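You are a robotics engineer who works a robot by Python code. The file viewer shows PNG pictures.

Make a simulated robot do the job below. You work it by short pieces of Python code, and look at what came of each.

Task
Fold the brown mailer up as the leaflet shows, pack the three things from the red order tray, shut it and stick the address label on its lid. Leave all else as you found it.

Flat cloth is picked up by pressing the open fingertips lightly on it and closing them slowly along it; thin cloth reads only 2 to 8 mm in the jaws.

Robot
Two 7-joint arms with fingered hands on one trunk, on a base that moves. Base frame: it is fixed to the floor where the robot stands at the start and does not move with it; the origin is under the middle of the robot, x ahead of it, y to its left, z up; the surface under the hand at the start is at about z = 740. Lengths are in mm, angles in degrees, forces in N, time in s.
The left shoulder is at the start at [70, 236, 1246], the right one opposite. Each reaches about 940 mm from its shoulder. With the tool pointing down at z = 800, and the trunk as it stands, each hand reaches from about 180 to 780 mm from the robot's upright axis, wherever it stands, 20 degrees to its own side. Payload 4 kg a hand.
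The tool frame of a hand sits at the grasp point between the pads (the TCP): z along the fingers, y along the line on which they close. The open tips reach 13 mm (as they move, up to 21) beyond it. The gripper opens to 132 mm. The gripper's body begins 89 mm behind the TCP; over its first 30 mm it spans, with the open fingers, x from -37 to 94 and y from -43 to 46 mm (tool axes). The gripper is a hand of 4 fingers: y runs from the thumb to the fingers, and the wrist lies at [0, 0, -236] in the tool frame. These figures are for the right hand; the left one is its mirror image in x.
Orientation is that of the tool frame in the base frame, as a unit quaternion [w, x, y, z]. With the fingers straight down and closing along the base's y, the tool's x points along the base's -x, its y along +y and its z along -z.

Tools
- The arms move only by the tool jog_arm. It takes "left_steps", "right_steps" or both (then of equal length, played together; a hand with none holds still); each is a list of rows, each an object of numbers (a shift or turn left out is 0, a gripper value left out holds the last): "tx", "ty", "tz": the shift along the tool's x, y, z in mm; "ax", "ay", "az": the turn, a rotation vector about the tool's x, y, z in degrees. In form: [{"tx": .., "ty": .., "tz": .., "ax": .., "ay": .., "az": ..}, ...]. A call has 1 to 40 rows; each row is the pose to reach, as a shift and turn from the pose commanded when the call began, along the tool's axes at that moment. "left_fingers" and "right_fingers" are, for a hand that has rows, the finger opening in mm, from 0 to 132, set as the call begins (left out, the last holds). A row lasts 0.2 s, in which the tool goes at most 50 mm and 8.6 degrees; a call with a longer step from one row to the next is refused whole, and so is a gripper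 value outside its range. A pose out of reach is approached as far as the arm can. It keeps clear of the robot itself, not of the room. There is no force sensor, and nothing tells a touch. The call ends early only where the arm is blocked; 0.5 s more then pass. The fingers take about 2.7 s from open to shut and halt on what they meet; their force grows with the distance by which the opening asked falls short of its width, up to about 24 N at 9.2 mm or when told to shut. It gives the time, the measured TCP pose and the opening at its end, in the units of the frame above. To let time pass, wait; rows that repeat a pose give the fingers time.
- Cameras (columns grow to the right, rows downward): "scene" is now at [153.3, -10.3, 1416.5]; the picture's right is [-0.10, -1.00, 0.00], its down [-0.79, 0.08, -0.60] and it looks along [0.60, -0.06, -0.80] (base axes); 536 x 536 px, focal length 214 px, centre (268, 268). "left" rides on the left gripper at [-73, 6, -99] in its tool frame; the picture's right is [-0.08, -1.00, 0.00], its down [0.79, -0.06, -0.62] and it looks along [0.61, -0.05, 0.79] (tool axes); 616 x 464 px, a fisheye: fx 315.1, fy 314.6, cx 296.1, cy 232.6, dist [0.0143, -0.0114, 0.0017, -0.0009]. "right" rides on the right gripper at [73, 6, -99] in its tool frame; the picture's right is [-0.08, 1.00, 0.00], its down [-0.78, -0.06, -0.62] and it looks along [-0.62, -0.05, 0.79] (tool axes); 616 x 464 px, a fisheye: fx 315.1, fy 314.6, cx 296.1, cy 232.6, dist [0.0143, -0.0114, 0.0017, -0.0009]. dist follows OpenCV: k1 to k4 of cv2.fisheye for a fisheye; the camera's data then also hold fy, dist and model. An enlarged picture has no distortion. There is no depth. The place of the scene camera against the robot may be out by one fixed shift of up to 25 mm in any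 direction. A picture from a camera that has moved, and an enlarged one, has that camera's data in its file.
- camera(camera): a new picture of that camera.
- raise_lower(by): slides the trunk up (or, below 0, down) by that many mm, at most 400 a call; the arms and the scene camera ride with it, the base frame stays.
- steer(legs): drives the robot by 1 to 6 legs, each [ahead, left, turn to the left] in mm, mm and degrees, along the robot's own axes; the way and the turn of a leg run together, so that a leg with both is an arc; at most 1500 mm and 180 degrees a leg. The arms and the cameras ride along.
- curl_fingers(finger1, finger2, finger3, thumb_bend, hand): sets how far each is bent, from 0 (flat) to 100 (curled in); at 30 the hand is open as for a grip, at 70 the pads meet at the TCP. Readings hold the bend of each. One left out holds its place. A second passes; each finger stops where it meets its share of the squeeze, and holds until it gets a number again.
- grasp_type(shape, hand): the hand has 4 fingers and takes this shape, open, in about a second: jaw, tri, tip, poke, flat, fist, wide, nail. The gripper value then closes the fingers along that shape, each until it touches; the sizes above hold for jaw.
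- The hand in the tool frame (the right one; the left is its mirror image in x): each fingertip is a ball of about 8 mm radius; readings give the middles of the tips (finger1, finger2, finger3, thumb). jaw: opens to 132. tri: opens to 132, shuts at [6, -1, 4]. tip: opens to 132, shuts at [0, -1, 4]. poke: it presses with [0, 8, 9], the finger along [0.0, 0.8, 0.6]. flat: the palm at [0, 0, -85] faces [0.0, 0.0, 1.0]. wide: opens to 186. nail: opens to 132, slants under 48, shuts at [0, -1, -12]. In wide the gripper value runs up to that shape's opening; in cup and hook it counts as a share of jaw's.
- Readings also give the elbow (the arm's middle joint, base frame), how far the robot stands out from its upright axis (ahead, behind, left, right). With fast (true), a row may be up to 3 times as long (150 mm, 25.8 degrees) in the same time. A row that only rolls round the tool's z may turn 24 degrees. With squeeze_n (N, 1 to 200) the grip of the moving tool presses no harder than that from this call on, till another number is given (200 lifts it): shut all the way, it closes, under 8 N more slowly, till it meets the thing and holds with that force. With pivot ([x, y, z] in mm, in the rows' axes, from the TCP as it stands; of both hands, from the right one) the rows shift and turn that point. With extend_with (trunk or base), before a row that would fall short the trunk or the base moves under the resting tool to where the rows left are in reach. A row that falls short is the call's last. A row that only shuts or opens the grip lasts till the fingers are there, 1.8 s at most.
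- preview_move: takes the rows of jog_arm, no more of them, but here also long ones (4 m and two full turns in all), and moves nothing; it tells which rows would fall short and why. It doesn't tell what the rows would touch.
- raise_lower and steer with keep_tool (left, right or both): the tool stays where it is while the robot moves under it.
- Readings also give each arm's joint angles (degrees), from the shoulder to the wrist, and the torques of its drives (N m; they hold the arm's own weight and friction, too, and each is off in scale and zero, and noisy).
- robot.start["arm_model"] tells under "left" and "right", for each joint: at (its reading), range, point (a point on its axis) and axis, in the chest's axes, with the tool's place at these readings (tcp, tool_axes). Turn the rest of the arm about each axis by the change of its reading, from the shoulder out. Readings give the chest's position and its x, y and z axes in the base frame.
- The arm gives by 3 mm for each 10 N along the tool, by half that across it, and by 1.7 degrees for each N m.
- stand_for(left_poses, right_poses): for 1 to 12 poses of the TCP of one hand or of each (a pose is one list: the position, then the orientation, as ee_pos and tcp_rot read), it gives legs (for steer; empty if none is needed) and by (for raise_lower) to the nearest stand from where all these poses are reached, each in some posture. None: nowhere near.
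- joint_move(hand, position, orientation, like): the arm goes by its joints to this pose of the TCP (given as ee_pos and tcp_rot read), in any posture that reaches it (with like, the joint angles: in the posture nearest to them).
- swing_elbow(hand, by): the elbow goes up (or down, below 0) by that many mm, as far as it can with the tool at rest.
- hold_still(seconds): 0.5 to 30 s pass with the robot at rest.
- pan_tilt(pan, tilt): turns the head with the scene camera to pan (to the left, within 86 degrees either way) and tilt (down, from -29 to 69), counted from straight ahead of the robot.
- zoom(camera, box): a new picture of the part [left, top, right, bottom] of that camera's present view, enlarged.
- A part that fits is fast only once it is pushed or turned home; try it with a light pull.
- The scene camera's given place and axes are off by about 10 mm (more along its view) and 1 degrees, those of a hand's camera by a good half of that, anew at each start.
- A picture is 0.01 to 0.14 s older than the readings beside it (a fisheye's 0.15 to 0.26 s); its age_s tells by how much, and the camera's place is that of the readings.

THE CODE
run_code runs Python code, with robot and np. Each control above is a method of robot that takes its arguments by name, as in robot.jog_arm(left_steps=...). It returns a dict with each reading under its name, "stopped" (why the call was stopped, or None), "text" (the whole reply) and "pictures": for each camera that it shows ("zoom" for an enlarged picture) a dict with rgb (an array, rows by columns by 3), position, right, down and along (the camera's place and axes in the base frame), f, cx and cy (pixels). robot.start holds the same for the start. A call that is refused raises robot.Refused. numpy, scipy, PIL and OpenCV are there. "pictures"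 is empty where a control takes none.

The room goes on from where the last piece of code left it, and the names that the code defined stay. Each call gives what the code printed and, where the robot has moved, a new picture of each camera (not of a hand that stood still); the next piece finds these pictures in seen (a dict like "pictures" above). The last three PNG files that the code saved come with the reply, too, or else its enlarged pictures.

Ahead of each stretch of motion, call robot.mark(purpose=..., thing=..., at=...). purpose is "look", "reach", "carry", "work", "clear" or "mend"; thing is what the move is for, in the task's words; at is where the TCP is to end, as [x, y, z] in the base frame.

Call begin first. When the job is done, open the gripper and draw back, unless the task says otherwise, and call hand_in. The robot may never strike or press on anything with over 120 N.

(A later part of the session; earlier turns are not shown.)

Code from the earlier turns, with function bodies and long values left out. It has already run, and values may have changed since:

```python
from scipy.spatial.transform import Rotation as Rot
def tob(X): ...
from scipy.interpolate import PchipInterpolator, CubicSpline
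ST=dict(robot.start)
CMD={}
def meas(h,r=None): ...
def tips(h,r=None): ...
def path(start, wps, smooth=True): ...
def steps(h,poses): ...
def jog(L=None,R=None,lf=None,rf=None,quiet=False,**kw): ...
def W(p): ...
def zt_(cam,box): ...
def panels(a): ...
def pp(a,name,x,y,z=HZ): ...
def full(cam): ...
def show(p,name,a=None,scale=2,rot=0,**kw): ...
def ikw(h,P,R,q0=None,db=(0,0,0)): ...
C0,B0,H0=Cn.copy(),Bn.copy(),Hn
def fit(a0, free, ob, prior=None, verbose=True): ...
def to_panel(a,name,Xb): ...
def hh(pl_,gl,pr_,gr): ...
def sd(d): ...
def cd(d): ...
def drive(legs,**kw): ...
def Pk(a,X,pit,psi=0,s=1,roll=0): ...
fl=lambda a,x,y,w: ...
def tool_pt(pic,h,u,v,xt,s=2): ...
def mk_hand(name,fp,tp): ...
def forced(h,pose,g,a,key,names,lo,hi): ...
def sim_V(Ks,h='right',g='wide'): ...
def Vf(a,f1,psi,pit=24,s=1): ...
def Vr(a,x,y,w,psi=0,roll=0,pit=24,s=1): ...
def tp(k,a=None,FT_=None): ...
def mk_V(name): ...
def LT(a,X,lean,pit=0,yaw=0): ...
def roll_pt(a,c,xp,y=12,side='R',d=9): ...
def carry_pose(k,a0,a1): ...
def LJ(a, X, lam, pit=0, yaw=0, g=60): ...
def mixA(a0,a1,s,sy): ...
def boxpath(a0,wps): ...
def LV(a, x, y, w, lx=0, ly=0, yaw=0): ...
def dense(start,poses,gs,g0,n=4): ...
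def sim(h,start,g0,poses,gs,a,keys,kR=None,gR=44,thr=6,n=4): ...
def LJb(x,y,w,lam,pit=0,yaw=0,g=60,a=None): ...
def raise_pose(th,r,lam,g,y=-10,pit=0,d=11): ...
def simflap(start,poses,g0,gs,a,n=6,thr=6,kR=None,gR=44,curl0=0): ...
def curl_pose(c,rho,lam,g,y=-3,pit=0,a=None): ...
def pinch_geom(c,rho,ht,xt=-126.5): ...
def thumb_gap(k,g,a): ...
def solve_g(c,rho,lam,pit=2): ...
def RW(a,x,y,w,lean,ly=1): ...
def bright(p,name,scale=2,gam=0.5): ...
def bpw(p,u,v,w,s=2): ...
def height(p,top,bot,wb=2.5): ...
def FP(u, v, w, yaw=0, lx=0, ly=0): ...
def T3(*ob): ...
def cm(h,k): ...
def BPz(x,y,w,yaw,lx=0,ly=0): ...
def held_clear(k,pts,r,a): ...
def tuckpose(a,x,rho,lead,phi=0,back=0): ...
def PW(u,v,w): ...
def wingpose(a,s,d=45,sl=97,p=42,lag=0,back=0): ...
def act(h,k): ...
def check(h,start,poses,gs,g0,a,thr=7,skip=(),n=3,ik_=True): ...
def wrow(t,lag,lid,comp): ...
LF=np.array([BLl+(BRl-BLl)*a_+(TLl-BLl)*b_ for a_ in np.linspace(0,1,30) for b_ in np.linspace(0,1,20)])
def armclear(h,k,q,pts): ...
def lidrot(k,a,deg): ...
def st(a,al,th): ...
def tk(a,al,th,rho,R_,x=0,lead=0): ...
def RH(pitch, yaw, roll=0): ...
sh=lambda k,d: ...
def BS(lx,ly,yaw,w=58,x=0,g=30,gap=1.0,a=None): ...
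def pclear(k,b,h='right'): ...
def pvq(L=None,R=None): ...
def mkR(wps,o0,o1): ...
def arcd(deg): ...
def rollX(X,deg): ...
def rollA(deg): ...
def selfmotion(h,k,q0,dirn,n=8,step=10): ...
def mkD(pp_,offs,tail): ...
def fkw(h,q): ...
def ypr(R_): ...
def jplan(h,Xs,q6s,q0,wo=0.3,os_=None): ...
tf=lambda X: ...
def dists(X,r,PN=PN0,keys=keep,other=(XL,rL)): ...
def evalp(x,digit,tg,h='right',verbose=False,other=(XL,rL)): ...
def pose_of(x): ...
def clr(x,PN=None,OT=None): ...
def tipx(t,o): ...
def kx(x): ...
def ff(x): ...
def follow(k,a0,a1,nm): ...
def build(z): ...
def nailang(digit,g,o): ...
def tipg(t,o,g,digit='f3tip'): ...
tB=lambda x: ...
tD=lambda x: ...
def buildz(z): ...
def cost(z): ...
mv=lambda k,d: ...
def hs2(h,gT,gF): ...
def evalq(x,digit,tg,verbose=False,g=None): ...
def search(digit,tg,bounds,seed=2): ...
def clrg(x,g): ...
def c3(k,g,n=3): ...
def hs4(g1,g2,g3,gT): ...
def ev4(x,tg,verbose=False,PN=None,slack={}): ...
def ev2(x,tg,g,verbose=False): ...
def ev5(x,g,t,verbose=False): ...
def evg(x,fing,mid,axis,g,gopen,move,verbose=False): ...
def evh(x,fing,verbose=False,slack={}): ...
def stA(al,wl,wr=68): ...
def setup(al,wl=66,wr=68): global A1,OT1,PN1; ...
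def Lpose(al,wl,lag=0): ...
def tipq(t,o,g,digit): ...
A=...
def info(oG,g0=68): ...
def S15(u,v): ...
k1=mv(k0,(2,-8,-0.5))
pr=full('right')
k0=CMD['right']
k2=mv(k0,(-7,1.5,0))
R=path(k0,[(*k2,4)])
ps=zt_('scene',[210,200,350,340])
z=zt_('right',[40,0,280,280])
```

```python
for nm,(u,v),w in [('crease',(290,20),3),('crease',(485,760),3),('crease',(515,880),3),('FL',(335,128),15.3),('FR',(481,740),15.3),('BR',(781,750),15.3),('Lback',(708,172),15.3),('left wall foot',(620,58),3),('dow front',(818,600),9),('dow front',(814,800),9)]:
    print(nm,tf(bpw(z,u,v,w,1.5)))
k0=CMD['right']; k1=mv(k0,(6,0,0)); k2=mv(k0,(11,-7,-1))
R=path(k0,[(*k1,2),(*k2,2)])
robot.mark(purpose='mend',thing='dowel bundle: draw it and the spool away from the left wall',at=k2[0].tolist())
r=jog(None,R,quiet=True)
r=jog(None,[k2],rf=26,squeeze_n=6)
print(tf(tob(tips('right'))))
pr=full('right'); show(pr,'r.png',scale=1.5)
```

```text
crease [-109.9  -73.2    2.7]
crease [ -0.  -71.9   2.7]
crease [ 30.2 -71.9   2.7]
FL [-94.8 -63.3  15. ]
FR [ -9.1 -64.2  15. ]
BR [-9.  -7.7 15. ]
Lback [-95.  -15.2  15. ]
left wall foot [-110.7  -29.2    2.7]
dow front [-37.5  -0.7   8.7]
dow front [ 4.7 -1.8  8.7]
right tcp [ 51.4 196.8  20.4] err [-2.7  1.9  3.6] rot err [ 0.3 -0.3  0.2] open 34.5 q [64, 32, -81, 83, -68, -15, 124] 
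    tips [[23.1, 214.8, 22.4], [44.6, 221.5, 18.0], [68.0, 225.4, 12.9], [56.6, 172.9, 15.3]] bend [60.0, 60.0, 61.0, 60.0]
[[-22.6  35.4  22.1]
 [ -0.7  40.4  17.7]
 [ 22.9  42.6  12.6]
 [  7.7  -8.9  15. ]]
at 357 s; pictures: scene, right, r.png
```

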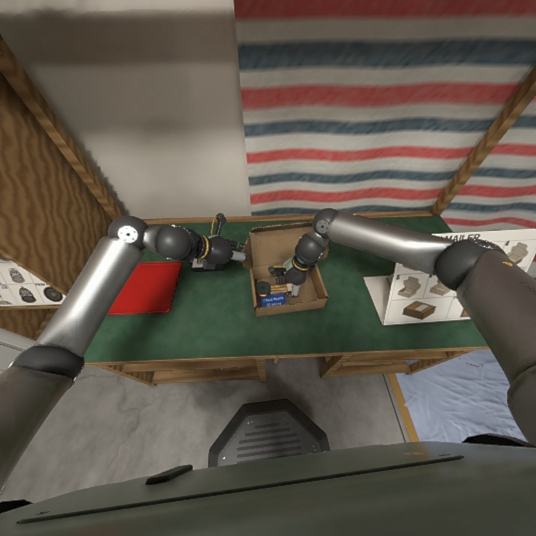

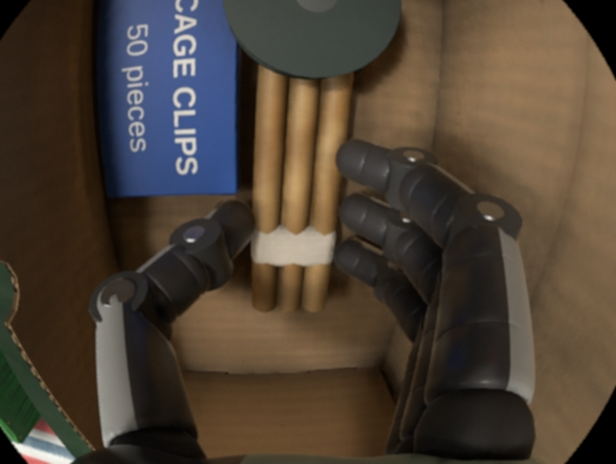

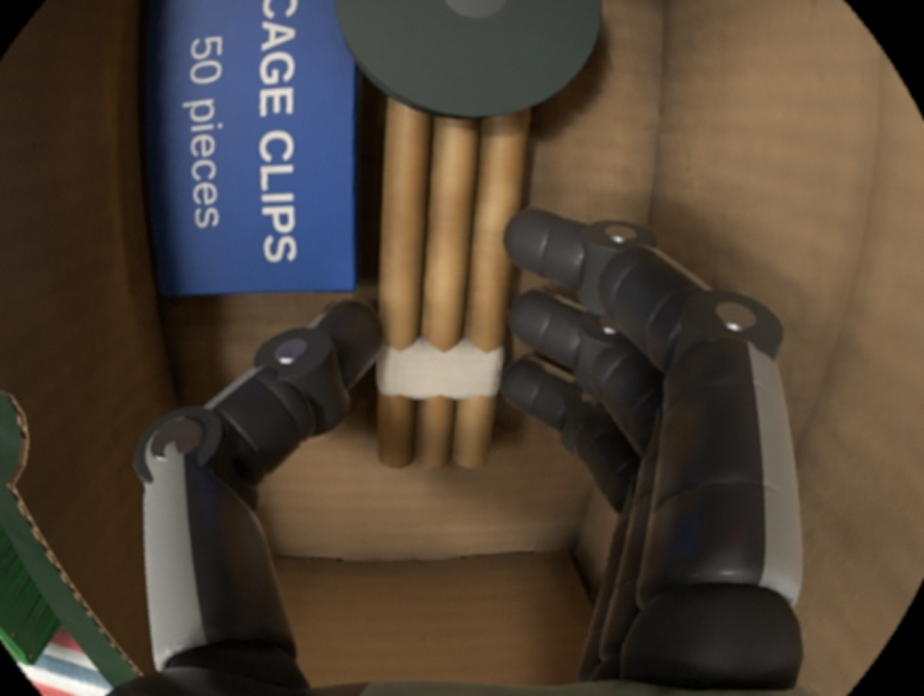

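```python
k0=CMD['right']; k1=mv(k0,(26,2,0.5)); print(c3(k1,34))
R=path(k0,[(*mv(k0,(4,0.5,0.5)),2),(*mv(k0,(22,1.5,0.5)),4),(*k1,2)])
robot.mark(purpose='mend',thing='dowel bundle: draw it and the spool away from the left wall',at=k1[0].tolist())
r=jog(None,R)
print(tf(tob(tips('right'))))
ps=zt_('scene',[210,200,350,340]); show(ps,'s.png',scale=1.5)
```

```text
[(9, 'B', 'f32'), (9, 'tuck', 'wrist'), (9, 'wR', 'wrist')]
right tcp [ 77.2 199.9  18.9] err [-2.7  1.1  1.6] rot err [ 0.3 -0.3  0.3] open 34.5 q [64, 35, -81, 84, -68, -14, 122] 
    tips [[49.1, 217.7, 23.0], [70.3, 224.6, 16.6], [93.7, 228.6, 11.4], [82.4, 176.1, 13.8]] bend [61.0, 60.0, 61.0, 60.0]
[[ 3.5 36.3 22.7]
 [25.2 41.6 16.3]
 [48.8 43.8 11.1]
 [33.6 -7.6 13.5]]
at 359 s; pictures: scene, right, s.png
```

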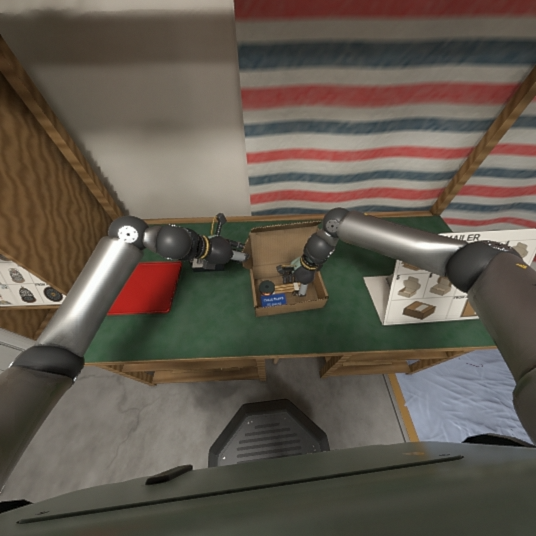

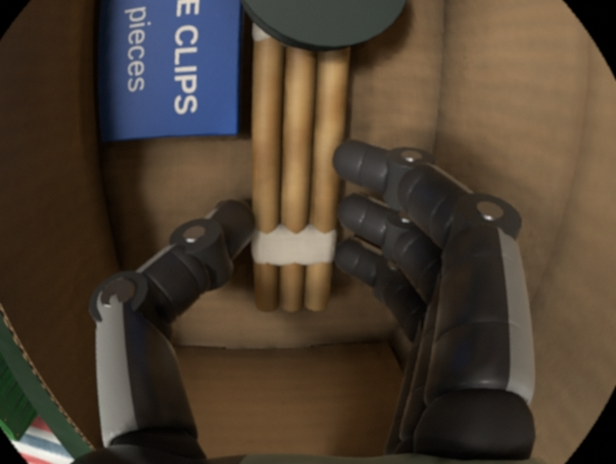

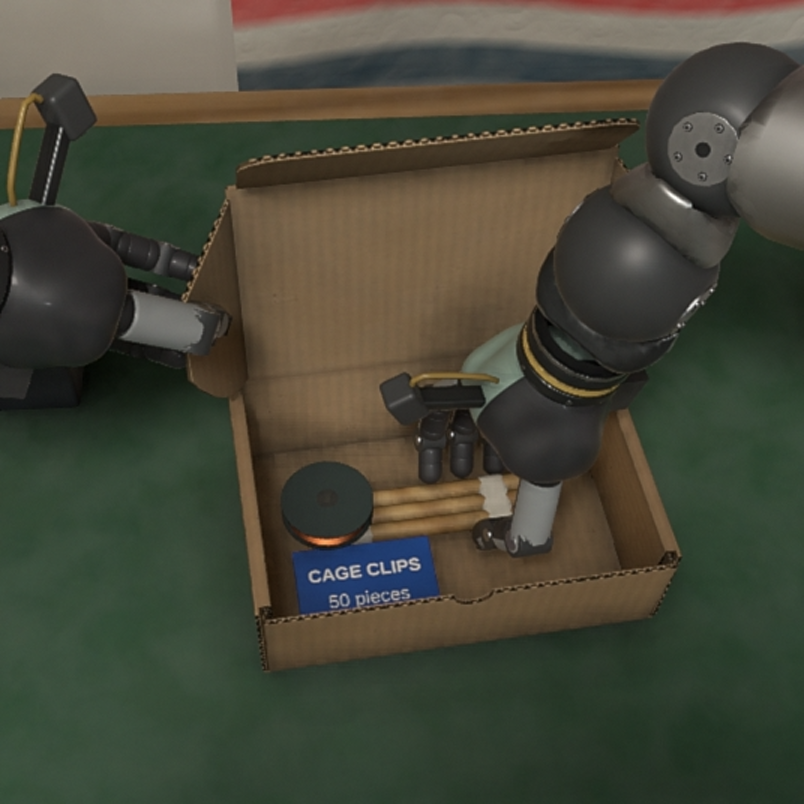

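```python
z1=zt_('scene',[240,265,335,325]); show(z1,'z.png',scale=2)
show(ps,'s.png',A,scale=1.5)
```

```text
at 359 s; pictures: z.png, s.png
```

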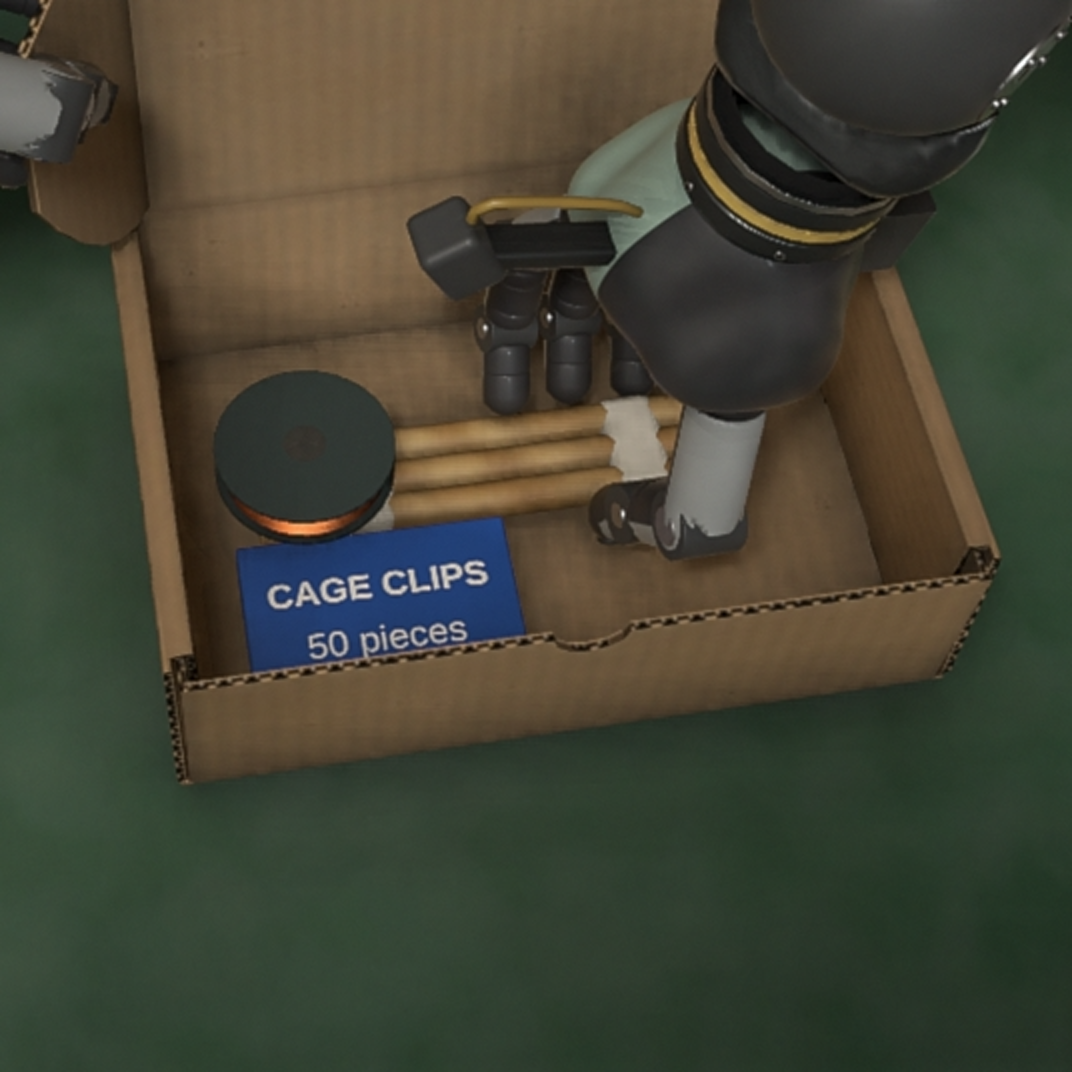

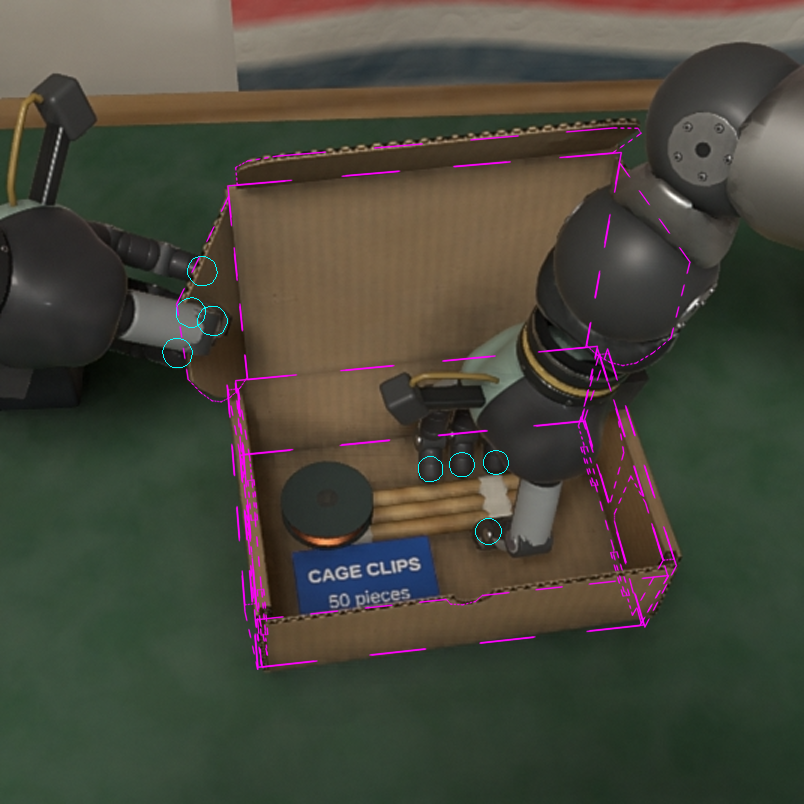

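```python
ob=[(z1,2,'F',-114.5,-150.5,183,686),(z1,2,'F',114.5,-150.5,990,573),(z1,2,'floor',-114.5,-76,190,780),(z1,2,'floor',114.5,-76,941,674),
    (ps,1.5,'lid',-107,300,234,187),(ps,1.5,'lid',107,300,617,147),(z1,2,'B',-107,151,148,211),(ps,1.5,'tuck',-82,370,252,160),(ps,1.5,'tuck',82,370,620,123)]
A=fit(A,['u','v','yaw','lid','F','tuck'],ob,prior={'F':3}); Tb=panels(A)['floor'][0][:3,:3]
print('spool',tf(bpw(z1,305,443,28)),tf(bpw(z1,215,447,28)),tf(bpw(z1,396,440,28)))
print('blue',tf(bpw(z1,238,549,15.3)),tf(bpw(z1,502,518,15.3)))
print('wall inner top',tf(bpw(z1,160,400,77)),tf(bpw(z1,190,640,77)))
```

```text
{'u': 51.5, 'v': 182.9, 'yaw': 6.1, 'lid': -2.8, 'F': 85.6, 'tuck': 43.8} res [0.7, 0.7, 1.7, 3.3, 3.3, 1.2, 1.2, 13.6, 3.0]
spool [-67.   19.9  27.7] [-95.5  22.6  27.7] [-38.3  16.6  27.7]
blue [-92.4  -7.8  15. ] [-8.3 -9.2 15. ]
wall inner top [-111.4   11.1   76.7] [-111.6  -68.9   76.7]
at 359 s; pictures: none, as the robot has not moved
```

```python
def OR(beta,phi,psi=0):
    # box axes: hand leans to +x by beta, turned by psi about the vertical, then tilted about box x by -phi
    z=np.array([-sd(beta),0,-cd(beta)]); y=np.array([0,1.,0]); x=np.cross(y,z)
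    M=Rot.from_euler('x',-phi,degrees=True).as_matrix()@Rot.from_euler('z',-psi,degrees=True).as_matrix()@np.c_[x,y,z]
    return B0@Tb@M
def tipk(X,R_,g,digit='thtip'):
    S,nm=hs2('right',g,g); return W(X)-R_@S[nm.index(digit),:3],R_
def sta(al,wl=92,wr=92,th=None): return dict(A,lid=180-A['B']-al,wL=wl,wR=wr,tuck=A['tuck'] if th is None else th)
def lidpt(al,x,s,n=8): return pp(sta(al),'lid',x,151+s,-n)
def cl(h,k,g,a,n=4,keys=('B','lid','tuck','wL','wR','F','SR','rR','IR','SL','rL','IL'),ex=()):
    S,nm=hs2(h,g,g); X=tob(k[0]+S[:,:3]@k[1].T); D=dists(X,S[:,3],panels(a),keys=keys,other=None); out=[]
    for kk,d in D.items():
        d=np.where([x in ex for x in nm],999,d); out.append((round(float(d.min())),kk,nm[d.argmin()]))
    return sorted(out)[:n]
q0=ST['right_joint angles']; print(np.round(q0), ypr(CMD['right'][1]))
for beta in (25,40,55):
  for phi in (10,25):
    for psi in (0,20,35):
        R_=OR(beta,phi,psi); k=tipk(lidpt(25,0,95),R_,92); S,nm=hs2('right',92,92); X=tf(tob(k[0]+S[:,:3]@R_.T))
        q,ep,er,elb,wr=ikw('right',*k,q0)
        print(beta,phi,psi,ypr(R_),np.round(q).astype(int).tolist(),ep,'wr',wr,'f3',X[nm.index('f3tip')],cl('right',k,92,sta(25),2,ex=('thtip','th0')))
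```

```text
[ 64.  35. -81.  84. -68. -14. 122.] (76, 78, -25)
25 10 0 (63, 117, 23) [88, 25, -108, 65, -63, 32, 134] 0.0 wr [143. 285. 330.] f3 [ 20.4 105.   95.4] [(14, 'lid', 'th1'), (22, 'B', 'f3tip')]
25 10 20 (67, 98, 24) [83, 35, -96, 77, -65, 15, 154] 0.0 wr [160. 249. 337.] f3 [56.6 91.6 97.8] [(14, 'lid', 'th1'), (15, 'B', 'f3tip')]
25 10 35 (69, 83, 24) [78, 40, -88, 86, -67, 3, 169] 0.0 wr [163. 219. 342.] f3 [ 79.6  74.  100.9] [(10, 'lid', 'f3tip'), (17, 'B', 'f3tip')]
25 25 0 (55, 138, 48) [89, 7, -136, 39, -58, 68, 135] 0.0 wr [137. 334. 299.] f3 [20.4 93.7 69. ] [(4, 'B', 'f3tip'), (7, 'lid', 'f30')]
25 25 20 (62, 128, 58) [88, 20, -113, 54, -68, 40, 150] 0.0 wr [154. 301. 315.] f3 [56.6 81.4 74.7] [(-8, 'B', 'f3tip'), (-7, 'lid', 'f3tip')]
25 25 35 (67, 121, 65) [86, 28, -103, 66, -70, 25, 167] 0.0 wr [157. 274. 328.] f3 [79.6 65.2 82.3] [(-8, 'lid', 'f3tip'), (2, 'B', 'f2tip')]
40 10 0 (49, 108, 15) [80, 32, -99, 63, -59, 38, 128] 0.0 wr [196. 284. 297.] f3 [ 16.9 104.2  90.6] [(12, 'lid', 'th1'), (18, 'B', 'f3tip')]
40 10 20 (52, 88, 16) [69, 44, -79, 81, -59, 14, 147] 0.0 wr [211. 231. 307.] f3 [53.4 92.  92.8] [(10, 'lid', 'f3tip'), (11, 'B', 'f3tip')]
40 10 35 (55, 72, 14) [57, 48, -65, 93, -61, -2, 160] 0.0 wr [210. 188. 314.] f3 [76.7 75.1 95.7] [(6, 'lid', 'f3tip'), (12, 'B', 'f3tip')]
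40 25 0 (44, 123, 36) [84, 16, -123, 40, -57, 67, 132] 0.0 wr [191. 326. 269.] f3 [16.9 91.7 64.5] [(2, 'B', 'f3tip'), (6, 'lid', 'f30')]
40 25 20 (52, 108, 40) [78, 34, -95, 64, -64, 32, 150] 0.0 wr [207. 276. 292.] f3 [53.4 80.4 69.8] [(-8, 'B', 'f30'), (-8, 'lid', 'f30')]
40 25 35 (58, 95, 41) [71, 41, -82, 78, -65, 14, 166] 0.0 wr [205. 237. 310.] f3 [76.7 64.9 77. ] [(-8, 'lid', 'f30'), (2, 'B', 'f2tip')]
55 10 0 (34, 103, 12) [72, 35, -92, 59, -55, 47, 123] 0.0 wr [239. 281. 251.] f3 [ 12.2 103.5  86.8] [(8, 'lid', 'th1'), (16, 'B', 'f3tip')]
55 10 20 (38, 83, 12) [52, 47, -62, 82, -54, 18, 138] 0.0 wr [253. 213. 264.] f3 [49.  92.9 88.7] [(6, 'lid', 'th1'), (8, 'B', 'f3tip')]
55 10 35 (40, 68, 11) [33, 48, -39, 95, -55, -2, 147] 0.0 wr [248. 160. 273.] f3 [72.9 77.1 91.5] [(3, 'lid', 'f3tip'), (7, 'B', 'f3tip')]
55 25 0 (31, 113, 30) [77, 22, -111, 40, -54, 70, 130] 0.0 wr [236. 311. 227.] f3 [12.2 90.  61.1] [(1, 'B', 'f3tip'), (5, 'lid', 'f31')]
55 25 20 (40, 95, 31) [63, 42, -76, 69, -59, 30, 146] 0.0 wr [250. 248. 257.] f3 [49.  80.2 65.6] [(-9, 'B', 'f30'), (-9, 'lid', 'f30')]
55 25 35 (46, 81, 30) [50, 47, -57, 86, -61, 8, 159] 0.0 wr [244. 200. 279.] f3 [72.9 65.7 72.4] [(-9, 'lid', 'f30'), (2, 'B', 'f2tip')]
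at 359 s; pictures: none, as the robot has not moved
```

```python
pl=full('left'); show(pl,'l.png',A,scale=2,names=['lid','wL','tuck','B','SL','F'])
for wl in (50,55,61,66):
    a=dict(A,wL=wl); X=to_panel(a,'wL',tob(tips('left'))); Rw=(B0@panels(a)['wL'][0][:3,:3]).T@meas('left')[1]
    print(wl,X.round(1).tolist(),'tool z',Rw[:,2].round(2),'tool y',Rw[:,1].round(2))
q=ST['left_joint angles']
for al,wl in [(96.6,61),(90,75),(84,88),(80,95),(70,97),(60,97),(49,95),(42,93)]:
    k=Lpose(al,wl); q,ep,er,elb,wr=ikw('left',*k,q); print(al,wl,tob(k[0]).round(),ypr(k[1]),np.round(q).astype(int).tolist(),ep,er,wr,cl('left',act('left',k),4,sta(al,wl),2,keys=('B','lid','tuck','F','SL','rL','IL')))
```

```text
50 [[-132.9, 260.1, -1.9], [-150.4, 244.9, 1.1], [-169.0, 231.4, 4.0], [-149.7, 244.7, 15.0]] tool z [ 0.73 -0.66  0.18] tool y [ 0.11 -0.14 -0.98]
55 [[-132.5, 260.1, -4.2], [-150.2, 244.9, -2.7], [-169.0, 231.4, -1.4], [-150.7, 244.7, 11.3]] tool z [ 0.71 -0.66  0.24] tool y [ 0.2  -0.14 -0.97]
61 [[-131.8, 260.1, -6.8], [-149.5, 244.9, -7.2], [-168.4, 231.4, -7.8], [-151.5, 244.7, 6.6]] tool z [ 0.68 -0.66  0.32] tool y [ 0.3  -0.14 -0.94]
66 [[-131.0, 260.1, -8.9], [-148.6, 244.9, -10.8], [-167.3, 231.4, -13.2], [-151.8, 244.7, 2.7]] tool z [ 0.65 -0.66  0.37] tool y [ 0.38 -0.14 -0.91]
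96.6 61 [-85. 223. 177.] (45, -53, 161) [37, 27, -33, 101, -70, -30, 172] 0.0 0.0 [-220.  122.  342.] [(17, 'lid', 'f1tip'), (37, 'tuck', 'f1tip')]
90 75 [-74. 207. 173.] (41, -34, 169) [16, 7, -13, 112, -67, -61, 155] 0.0 0.0 [-174.   59.  328.] [(17, 'lid', 'f1tip'), (38, 'tuck', 'f1tip')]
84 88 [-63. 195. 168.] (36, -19, 172) [5, 10, -35, 119, 7, -65, 108] 0.0 0.0 [-126.   13.  305.] [(17, 'lid', 'f1tip'), (38, 'tuck', 'f1tip')]
80 95 [-57. 189. 164.] (32, -12, 173) [11, 14, -54, 117, 43, -60, 95] 0.0 0.0 [-98.  -9. 287.] [(17, 'lid', 'f1tip'), (36, 'tuck', 'cam')]
70 97 [-54. 175. 152.] (22, -9, 175) [3, 12, -55, 115, 47, -40, 88] 0.0 0.0 [-87. -42. 239.] [(17, 'lid', 'f1tip'), (34, 'tuck', 'cam')]
60 97 [-53. 163. 138.] (12, -8, 178) [-3, 13, -55, 111, 45, -22, 90] 0.0 0.0 [-84. -66. 187.] [(17, 'lid', 'f1tip'), (27, 'rL', 'f3tip')]
49 95 [-53. 153. 120.] (2, -9, -178) [-6, 13, -54, 103, 42, -3, 92] 0.0 0.0 [-90. -81. 127.] [(10, 'rL', 'f3tip'), (12, 'IL', 'f3tip')]
42 93 [-54. 148. 108.] (-5, -11, -175) [-7, 13, -53, 97, 40, 9, 92] 0.0 0.0 [-97. -84.  89.] [(-1, 'rL', 'f3tip'), (1, 'SL', 'f3tip')]
at 359 s; pictures: l.png
```

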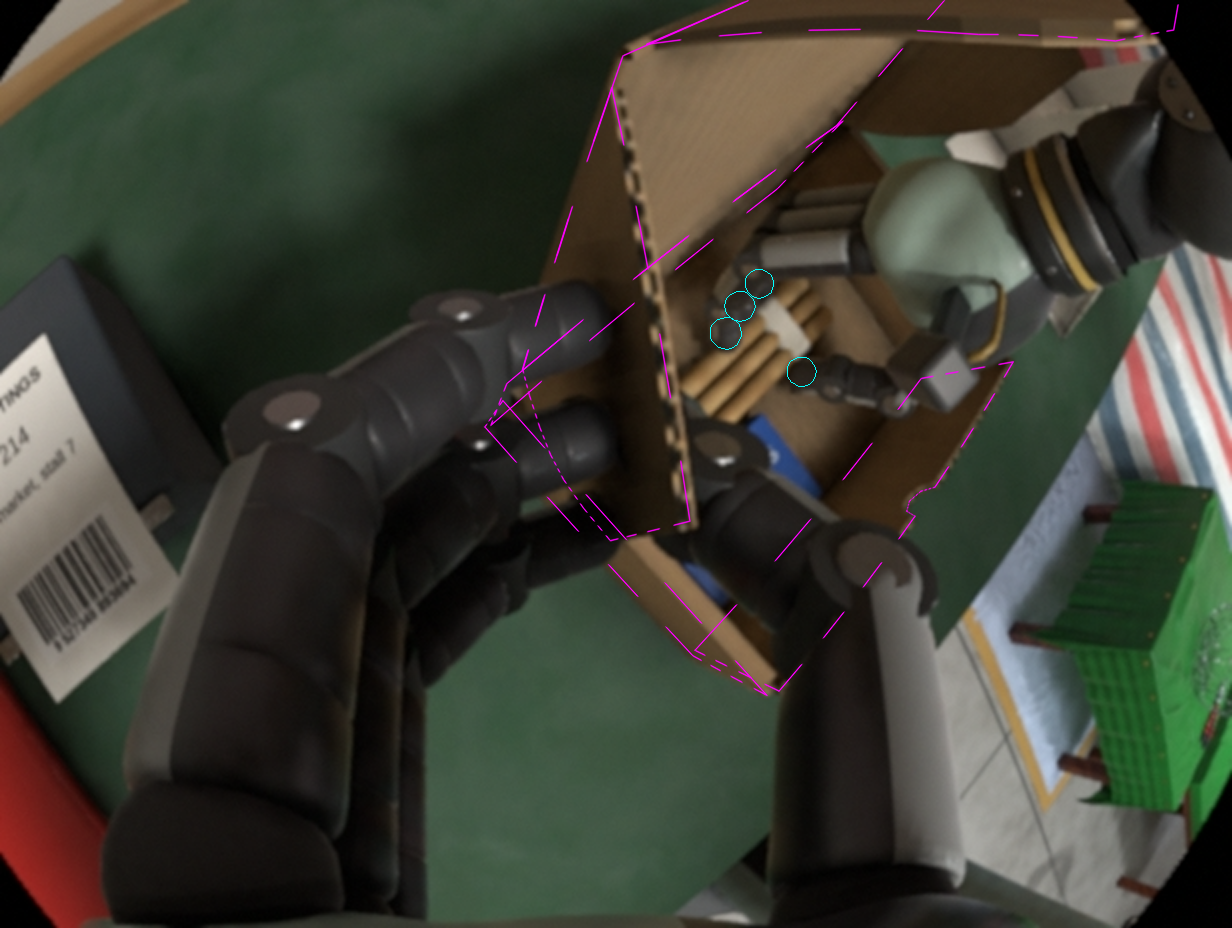

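```python
robot.mark(purpose='clear',thing='dowel bundle',at=CMD['right'][0].tolist())
r=jog(None,[CMD['right']],rf=47,squeeze_n=200)
print(tf(tob(tips('right'))))
def thk(X,R_,g): return cm('right',tipk(fl(A,*X),R_,g))
k0=CMD['right']; Rc=k0[1]
w1=mv(k0,(-4,-10,40)); w2=thk((40,-52,105),Rc,47); w3=thk((115,-62,128),OR(18,0,12),47); w4=thk((168,-35,155),OR(24,3,14),47)
R1=path(k0,[(*w1,3),(*w2,3),(*w3,3),(*w4,3)])
q=ST['right_joint angles']
for k in R1:
    q,c1,c2,elb,wr=armclear('right',k,q,LF)
    print(tf(tob(k[0])),np.round(q).astype(int).tolist(),cl('right',act('right',k),47,A,3),c1,c2,hh(meas('left'),4,act('right',k),47)[2])
print(steps('right',R1))
```

```text
right tcp [ 78.6 198.9  20.6] err [-1.3 -0.   3.3] rot err [ 0.3 -0.5  0.3] open 49.5 q [64, 35, -81, 83, -68, -14, 122] 
    tips [[48.9, 223.4, 23.4], [70.9, 229.9, 19.4], [92.3, 234.0, 13.6], [85.5, 164.6, 14.0]] bend [56.0, 56.0, 56.0, 54.0]
[[  1.7  40.5  23.1]
 [ 24.3  44.7  19.1]
 [ 46.   46.5  13.3]
 [ 31.8 -21.8  13.7]]
[28.6 10.  28.9] [73, 36, -96, 86, -61, -6, 128] [(12, 'tuck', 'wrist'), (15, 'B', 'f32'), (15, 'lid', 'f32')] 108 163 88
[27.3  6.7 42.3] [75, 37, -97, 89, -61, -5, 130] [(13, 'tuck', 'wrist'), (19, 'B', 'f31'), (19, 'lid', 'f31')] 114 167 83
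[26.   2.9 57. ] [78, 37, -99, 91, -61, -5, 133] [(18, 'tuck', 'wrist'), (24, 'B', 'f31'), (24, 'lid', 'f31')] 121 172 80
[26.4 -3.9 75.5] [81, 39, -100, 95, -62, -4, 135] [(21, 'tuck', 'wrist'), (25, 'F', 'th1'), (33, 'lid', 'f31')] 130 176 81
[ 30.6 -13.1  95.8] [84, 40, -102, 99, -62, -2, 138] [(28, 'F', 'th0'), (31, 'tuck', 'wrist'), (40, 'wR', 'sidebox')] 139 177 87
[ 38.8 -20.7 110.6] [87, 43, -103, 102, -63, -1, 139] [(32, 'F', 'thtip'), (41, 'tuck', 'wrist'), (43, 'wR', 'palm')] 145 173 98
[ 61.  -26.5 118.3] [87, 47, -102, 103, -63, 0, 143] [(27, 'wR', 'f32'), (35, 'F', 'thtip'), (38, 'IR', 'f3tip')] 134 147 122
[ 95.4 -31.  124. ] [87, 52, -100, 104, -63, 3, 144] [(10, 'wR', 'f31'), (28, 'rR', 'f3tip'), (30, 'IR', 'f3tip')] 112 111 159
[124.4 -31.  130.2] [86, 56, -99, 103, -64, 6, 146] [(7, 'wR', 'f12'), (40, 'rR', 'thtip'), (41, 'IR', 'thtip')] 90 81 192
[144.8 -25.9 137.9] [87, 59, -100, 100, -64, 10, 143] [(3, 'wR', 'f11'), (50, 'rR', 'thtip'), (51, 'SR', 'thtip')] 74 57 217
[163.6 -17.2 146.3] [89, 60, -100, 96, -64, 14, 140] [(9, 'wR', 'f1tip'), (47, 'tuck', 'cam'), (65, 'rR', 'thtip')] 62 35 241
[178.9  -4.3 155.4] [90, 59, -102, 92, -64, 18, 137] [(22, 'wR', 'f1tip'), (52, 'tuck', 'cam'), (71, 'lid', 'f1tip')] 58 17 263
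(np.float64(35.1), np.float64(6.5))
at 361 s; pictures: scene, right
```

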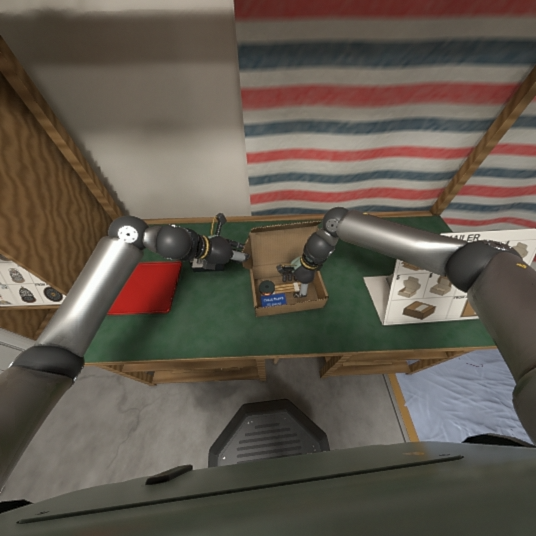

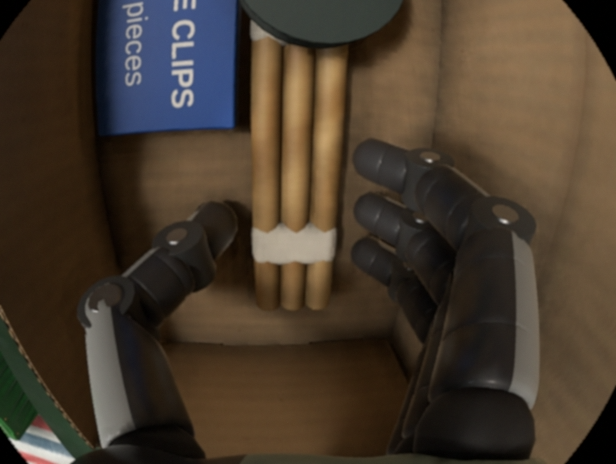

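```python
def wingth(al,wr,R_,g,d=38,s=110,gap=0):
    return cm('right',tipk(pp(sta(al,wr=wr),'wR',107+d,151+s,-8-gap),R_,g))
w3=thk((112,-78,130),OR(14,0,10),47); w4=thk((166,-62,150),OR(13,0,10),47); w5=thk((176,-10,172),OR(15,4,10),47)
R1=path(k0,[(*w1,3),(*w2,3),(*w3,3),(*w4,2),(*w5,3)])
q=ST['right_joint angles']
for k in R1:
    q,c1,c2,elb,wr=armclear('right',k,q,LF)
    print(tf(tob(k[0])),np.round(q).astype(int).tolist(),cl('right',act('right',k),49,A,3),c1,c2)
print(steps('right',R1),pvq(None,R1))
print('---')
for al,wl,wr,gap,o in [(92,68,68,22,(22,7,10)),(86,80,68,8,(28,10,10)),(84,86,72,0,(30,10,10)),(82,92,86,0,(32,12,10)),(78,96,97,0,(34,14,10)),(65,97,98,0,(36,18,8)),(49,95,96,0,(38,22,6))]:
    k=wingth(al,wr,OR(*o),92,gap=gap); q,c1,c2,elb,wr_=armclear('right',k,q,LF); S,nm=hs2('right',92,92); ka=act('right',k)
    print(al,tf(tob(ka[0]+ka[1]@S[nm.index('thtip'),:3])),np.round(q).astype(int).tolist(),cl('right',ka,92,sta(al,wl,wr),4,ex=('thtip',)),c1,c2)
```

```text
[28.6 10.  28.9] [73, 36, -96, 86, -61, -6, 128] [(12, 'tuck', 'wrist'), (14, 'table', 'thtip'), (15, 'B', 'f32')] 108 163
[27.3  6.7 42.3] [75, 37, -97, 89, -61, -5, 130] [(13, 'tuck', 'wrist'), (19, 'B', 'f31'), (19, 'lid', 'f31')] 114 167
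[26.   2.9 57. ] [78, 37, -99, 91, -61, -5, 133] [(18, 'tuck', 'wrist'), (24, 'B', 'f31'), (24, 'lid', 'f31')] 121 172
[26.4 -3.9 75.4] [81, 39, -100, 95, -62, -4, 135] [(21, 'tuck', 'wrist'), (25, 'F', 'th1'), (32, 'lid', 'f31')] 130 176
[ 30.5 -13.1  95.5] [84, 40, -102, 99, -62, -2, 138] [(27, 'F', 'th0'), (31, 'tuck', 'wrist'), (40, 'wR', 'sidebox')] 139 177
[ 38.8 -20.7 110.6] [87, 43, -103, 102, -63, -1, 139] [(31, 'F', 'thtip'), (41, 'tuck', 'wrist'), (43, 'wR', 'palm')] 145 173
[ 59.1 -29.  118.9] [88, 46, -103, 104, -63, 0, 144] [(31, 'wR', 'f32'), (34, 'F', 'thtip'), (40, 'IR', 'f3tip')] 140 152
[ 90.5 -39.5 125.1] [89, 51, -103, 106, -64, 2, 146] [(18, 'wR', 'f32'), (30, 'rR', 'f3tip'), (32, 'IR', 'f3tip')] 126 122
[120.1 -46.7 132.2] [91, 55, -104, 106, -65, 4, 149] [(24, 'wR', 'f21'), (42, 'rR', 'f2tip'), (43, 'IR', 'thtip')] 112 95
[151.1 -43.7 142.4] [94, 57, -106, 105, -66, 7, 145] [(20, 'wR', 'f11'), (55, 'F', 'thtip'), (56, 'rR', 'thtip')] 97 68
[174.  -30.7 152.3] [96, 57, -108, 101, -67, 9, 142] [(24, 'wR', 'f10'), (60, 'tuck', 'cam'), (67, 'F', 'thtip')] 90 46
[181.7 -14.6 159.9] [99, 55, -110, 96, -67, 14, 140] [(23, 'wR', 'f1tip'), (45, 'tuck', 'cam'), (77, 'lid', 'f11')] 89 34
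[186.1   2.4 166.6] [100, 52, -112, 90, -67, 18, 137] [(27, 'wR', 'f1tip'), (36, 'tuck', 'cam'), (70, 'lid', 'f10')] 93 32
[184.1  21.4 172. ] [101, 48, -114, 84, -68, 22, 136] [(28, 'tuck', 'cam'), (32, 'wR', 'f1tip'), (58, 'lid', 'f1tip')] 101 42
(np.float64(33.7), np.float64(5.8)) every row is in reach
---
92 [150.4  61.4 187.1] [98, 27, -123, 48, -66, 46, 125] [(22, 'wR', 'th0'), (41, 'lid', 'th0'), (53, 'tuck', 'th1'), (99, 'SR', 'f2tip')] 139 120
86 [137.5  44.7 184.1] [96, 31, -120, 51, -65, 48, 126] [(9, 'wR', 'th0'), (33, 'lid', 'th0'), (45, 'tuck', 'th1'), (86, 'SR', 'f2tip')] 119 108
84 [127.8  36.4 182.3] [95, 34, -115, 56, -64, 45, 128] [(1, 'wR', 'th0'), (30, 'lid', 'th0'), (39, 'tuck', 'th1'), (79, 'SR', 'f3tip')] 109 105
82 [119.1  28.8 180.1] [94, 35, -115, 57, -64, 46, 129] [(1, 'wR', 'th0'), (29, 'lid', 'th0'), (33, 'tuck', 'th1'), (69, 'SR', 'f3tip')] 101 102
78 [111.8  20.1 175.8] [93, 35, -114, 57, -64, 47, 130] [(1, 'wR', 'th0'), (26, 'lid', 'th1'), (28, 'tuck', 'th1'), (58, 'SR', 'f3tip')] 91 95
65 [111.1  -0.8 159.6] [91, 35, -116, 56, -63, 52, 129] [(1, 'wR', 'th0'), (21, 'lid', 'th1'), (28, 'tuck', 'th1'), (31, 'B', 'f3tip')] 67 77
49 [112.5 -20.5 133.9] [87, 33, -119, 52, -63, 57, 126] [(1, 'wR', 'th0'), (7, 'SR', 'f2tip'), (7, 'rR', 'f2tip'), (8, 'B', 'f2tip')] 36 61
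at 361 s; pictures: scene
```

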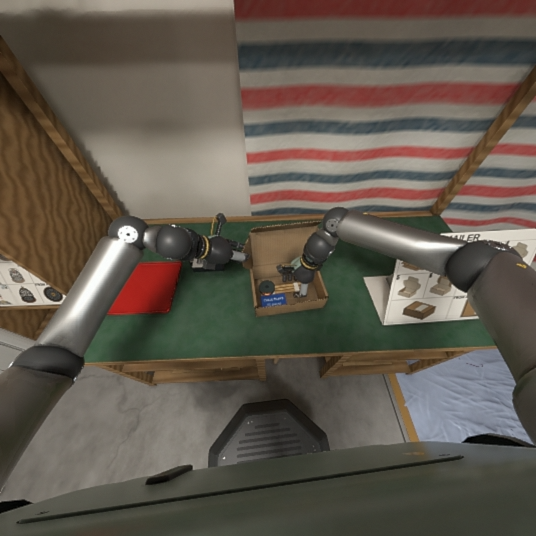

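```python
robot.mark(purpose='reach',thing='right wing of the lid',at=R1[-1][0].tolist())
r=jog(None,R1)
ps=zt_('scene',[210,200,350,340]); show(ps,'s.png',A,scale=2,names=['lid','wL','wR','tuck','B','F','floor'])
pr=full('right'); show(pr,'r.png',A,scale=2,names=['lid','wL','wR','tuck','B','F','floor'])
```

```text
right tcp [230.4 223.2 176.1] err [-2.  -0.6  3.8] rot err [ 0.3 -0.1  0.2] open 46.8 q [96, 50, -105, 84, -73, 18, 134] 
    tips [[209.0, 256.6, 174.6], [231.5, 254.7, 169.7], [253.0, 251.4, 163.3], [227.4, 191.2, 173.8]] bend [56.0, 56.0, 56.0, 56.0]
at 364 s; pictures: scene, right, s.png, r.png
```

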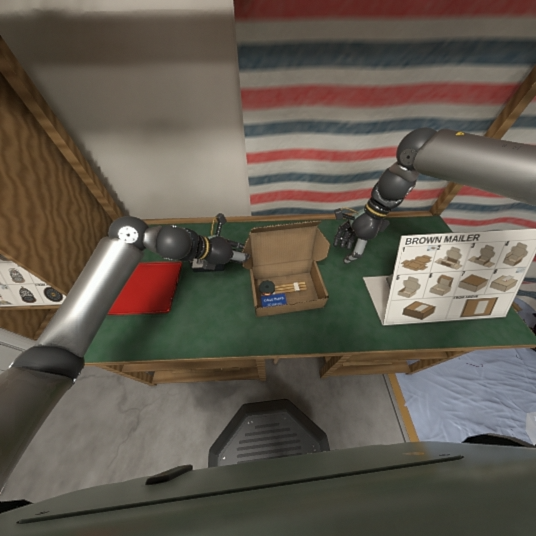

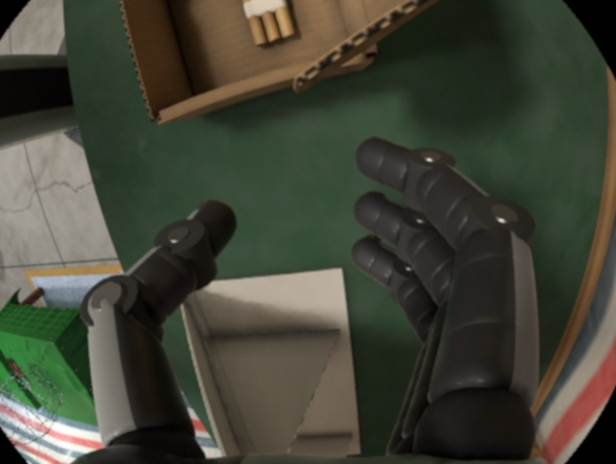

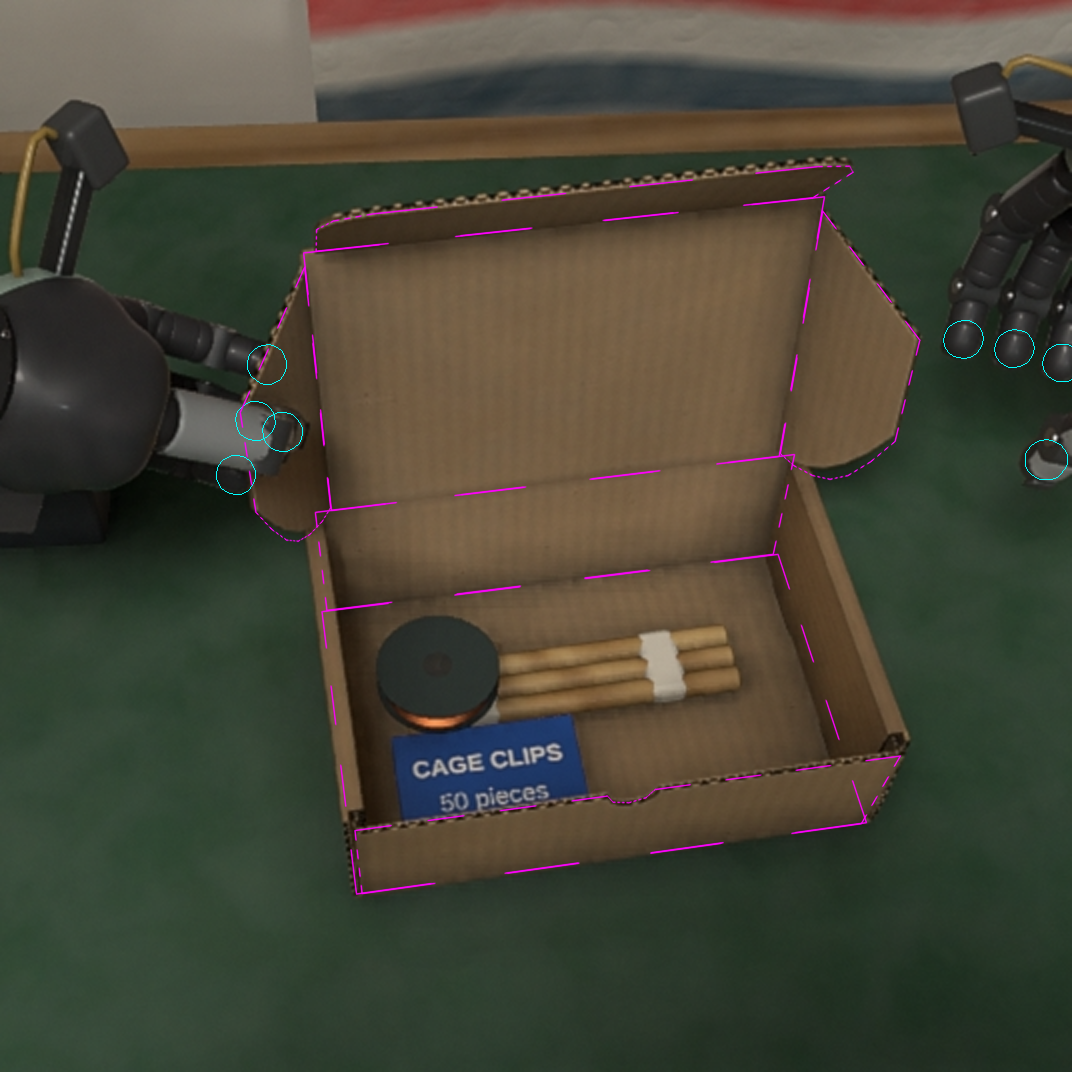

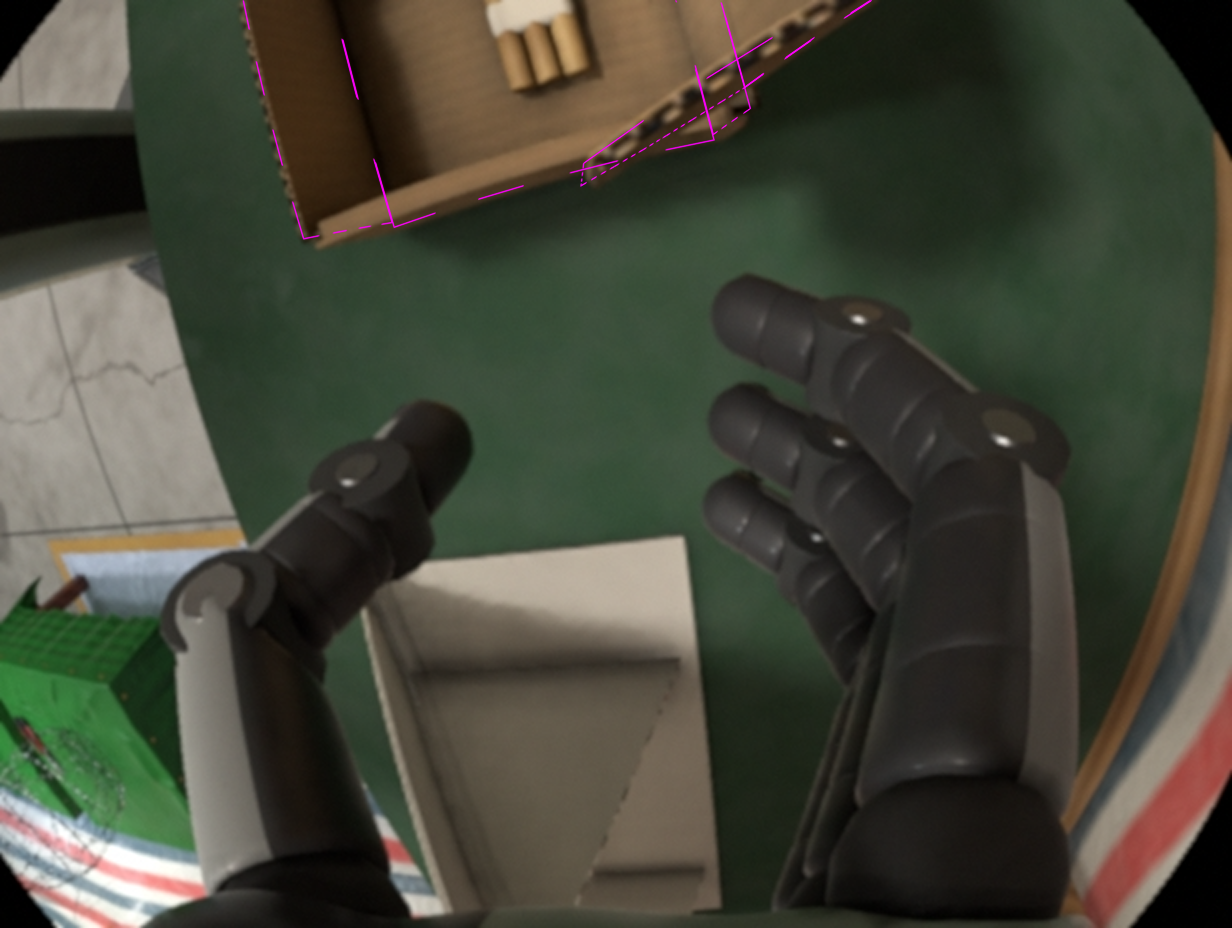

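```python
A0w=dict(A); KL0=CMD['left']
def Lp(al,wl): return cm('left',follow(act('left',KL0),A0w,dict(A0w,lid=180-A0w['B']-al,wL=wl),'wL'))
ts=[0,4,8,13]; t=np.arange(1,14)
als=PchipInterpolator(ts,[96.6,90,80,72])(t); wls=PchipInterpolator(ts,[61,72,87,97])(t)
L=[Lp(a_,w_) for a_,w_ in zip(als,wls)]
kA=cm('right',tipk(fl(A,160,5,180),OR(22,6,10),92)); kB=wingth(80,68,OR(30,9,10),92,gap=3)
R=path(CMD['right'],[(*kA,4),(*kB,4)]); wrs=[68]*8
for i,(wr,be) in enumerate([(73,31),(81,32),(89,33),(95,34),(98,34)]):
    R.append(wingth(als[8+i],wr,OR(be,10,10),92)); wrs.append(wr)
qr=ST['right_joint angles']; ql=ST['left_joint angles']
for i in range(13):
    qr,c1,c2,_,_=armclear('right',R[i],qr,LF); ql=ikw('left',*L[i],ql)[0]; a=sta(als[i],wls[i],wrs[i])
    print(round(als[i]),round(wls[i]),np.round(ql).astype(int).tolist(),np.round(qr).astype(int).tolist(),cl('right',act('right',R[i]),92,a,3,ex=('thtip',)),c1,c2)
print(steps('left',L),steps('right',R),pvq(L,R))
```

```text
95 63 [34, 26, -31, 104, -70, -34, 172] [100, 47, -114, 80, -67, 25, 134] [(29, 'tuck', 'cam'), (47, 'wR', 'f1tip'), (53, 'lid', 'f1tip')] 103 48
94 66 [32, 26, -30, 107, -68, -39, 172] [100, 45, -114, 77, -67, 27, 133] [(33, 'tuck', 'cam'), (45, 'wR', 'th0'), (51, 'lid', 'f1tip')] 105 55
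92 69 [27, 22, -27, 109, -67, -45, 169] [99, 44, -114, 74, -66, 30, 132] [(34, 'wR', 'th0'), (39, 'tuck', 'cam'), (52, 'lid', 'f1tip')] 107 62
90 72 [20, 15, -19, 112, -67, -53, 161] [98, 43, -114, 71, -66, 32, 131] [(24, 'wR', 'th0'), (48, 'tuck', 'cam'), (53, 'lid', 'f1tip')] 106 68
88 76 [10, 3, -11, 115, -59, -63, 142] [98, 41, -114, 68, -66, 35, 130] [(15, 'wR', 'th0'), (51, 'tuck', 'f11'), (56, 'lid', 'f1tip')] 107 75
85 80 [4, 5, -18, 118, -34, -64, 126] [97, 40, -114, 65, -65, 37, 129] [(9, 'wR', 'th0'), (55, 'lid', 'palm'), (57, 'tuck', 'f11')] 106 82
82 84 [3, 10, -29, 120, -8, -62, 113] [96, 38, -114, 61, -65, 40, 129] [(7, 'wR', 'th0'), (44, 'lid', 'th0'), (51, 'tuck', 'th1')] 105 89
80 87 [4, 14, -39, 120, 12, -59, 106] [95, 37, -113, 59, -64, 42, 128] [(4, 'wR', 'th0'), (31, 'lid', 'th0'), (42, 'tuck', 'th1')] 103 97
78 90 [6, 16, -46, 120, 25, -57, 101] [94, 37, -113, 60, -64, 42, 129] [(1, 'wR', 'th0'), (30, 'lid', 'th0'), (38, 'tuck', 'th1')] 98 94
76 92 [7, 17, -52, 119, 36, -54, 98] [93, 39, -110, 62, -63, 41, 130] [(1, 'wR', 'th0'), (29, 'lid', 'th0'), (35, 'tuck', 'th1')] 91 90
75 94 [7, 15, -54, 118, 42, -50, 94] [92, 40, -109, 64, -63, 40, 131] [(1, 'wR', 'th0'), (29, 'lid', 'th0'), (32, 'tuck', 'th1')] 85 85
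73 96 [5, 13, -55, 117, 46, -47, 90] [91, 41, -107, 66, -63, 39, 131] [(1, 'wR', 'th0'), (27, 'lid', 'th1'), (29, 'tuck', 'th1')] 80 81
72 97 [4, 12, -54, 116, 47, -44, 88] [90, 42, -106, 67, -63, 38, 131] [(1, 'wR', 'th0'), (25, 'lid', 'th1'), (27, 'tuck', 'th1')] 77 79
(np.float64(6.8), np.float64(4.9)) (np.float64(10.8), np.float64(2.0)) every row is in reach
at 364 s; pictures: scene
```

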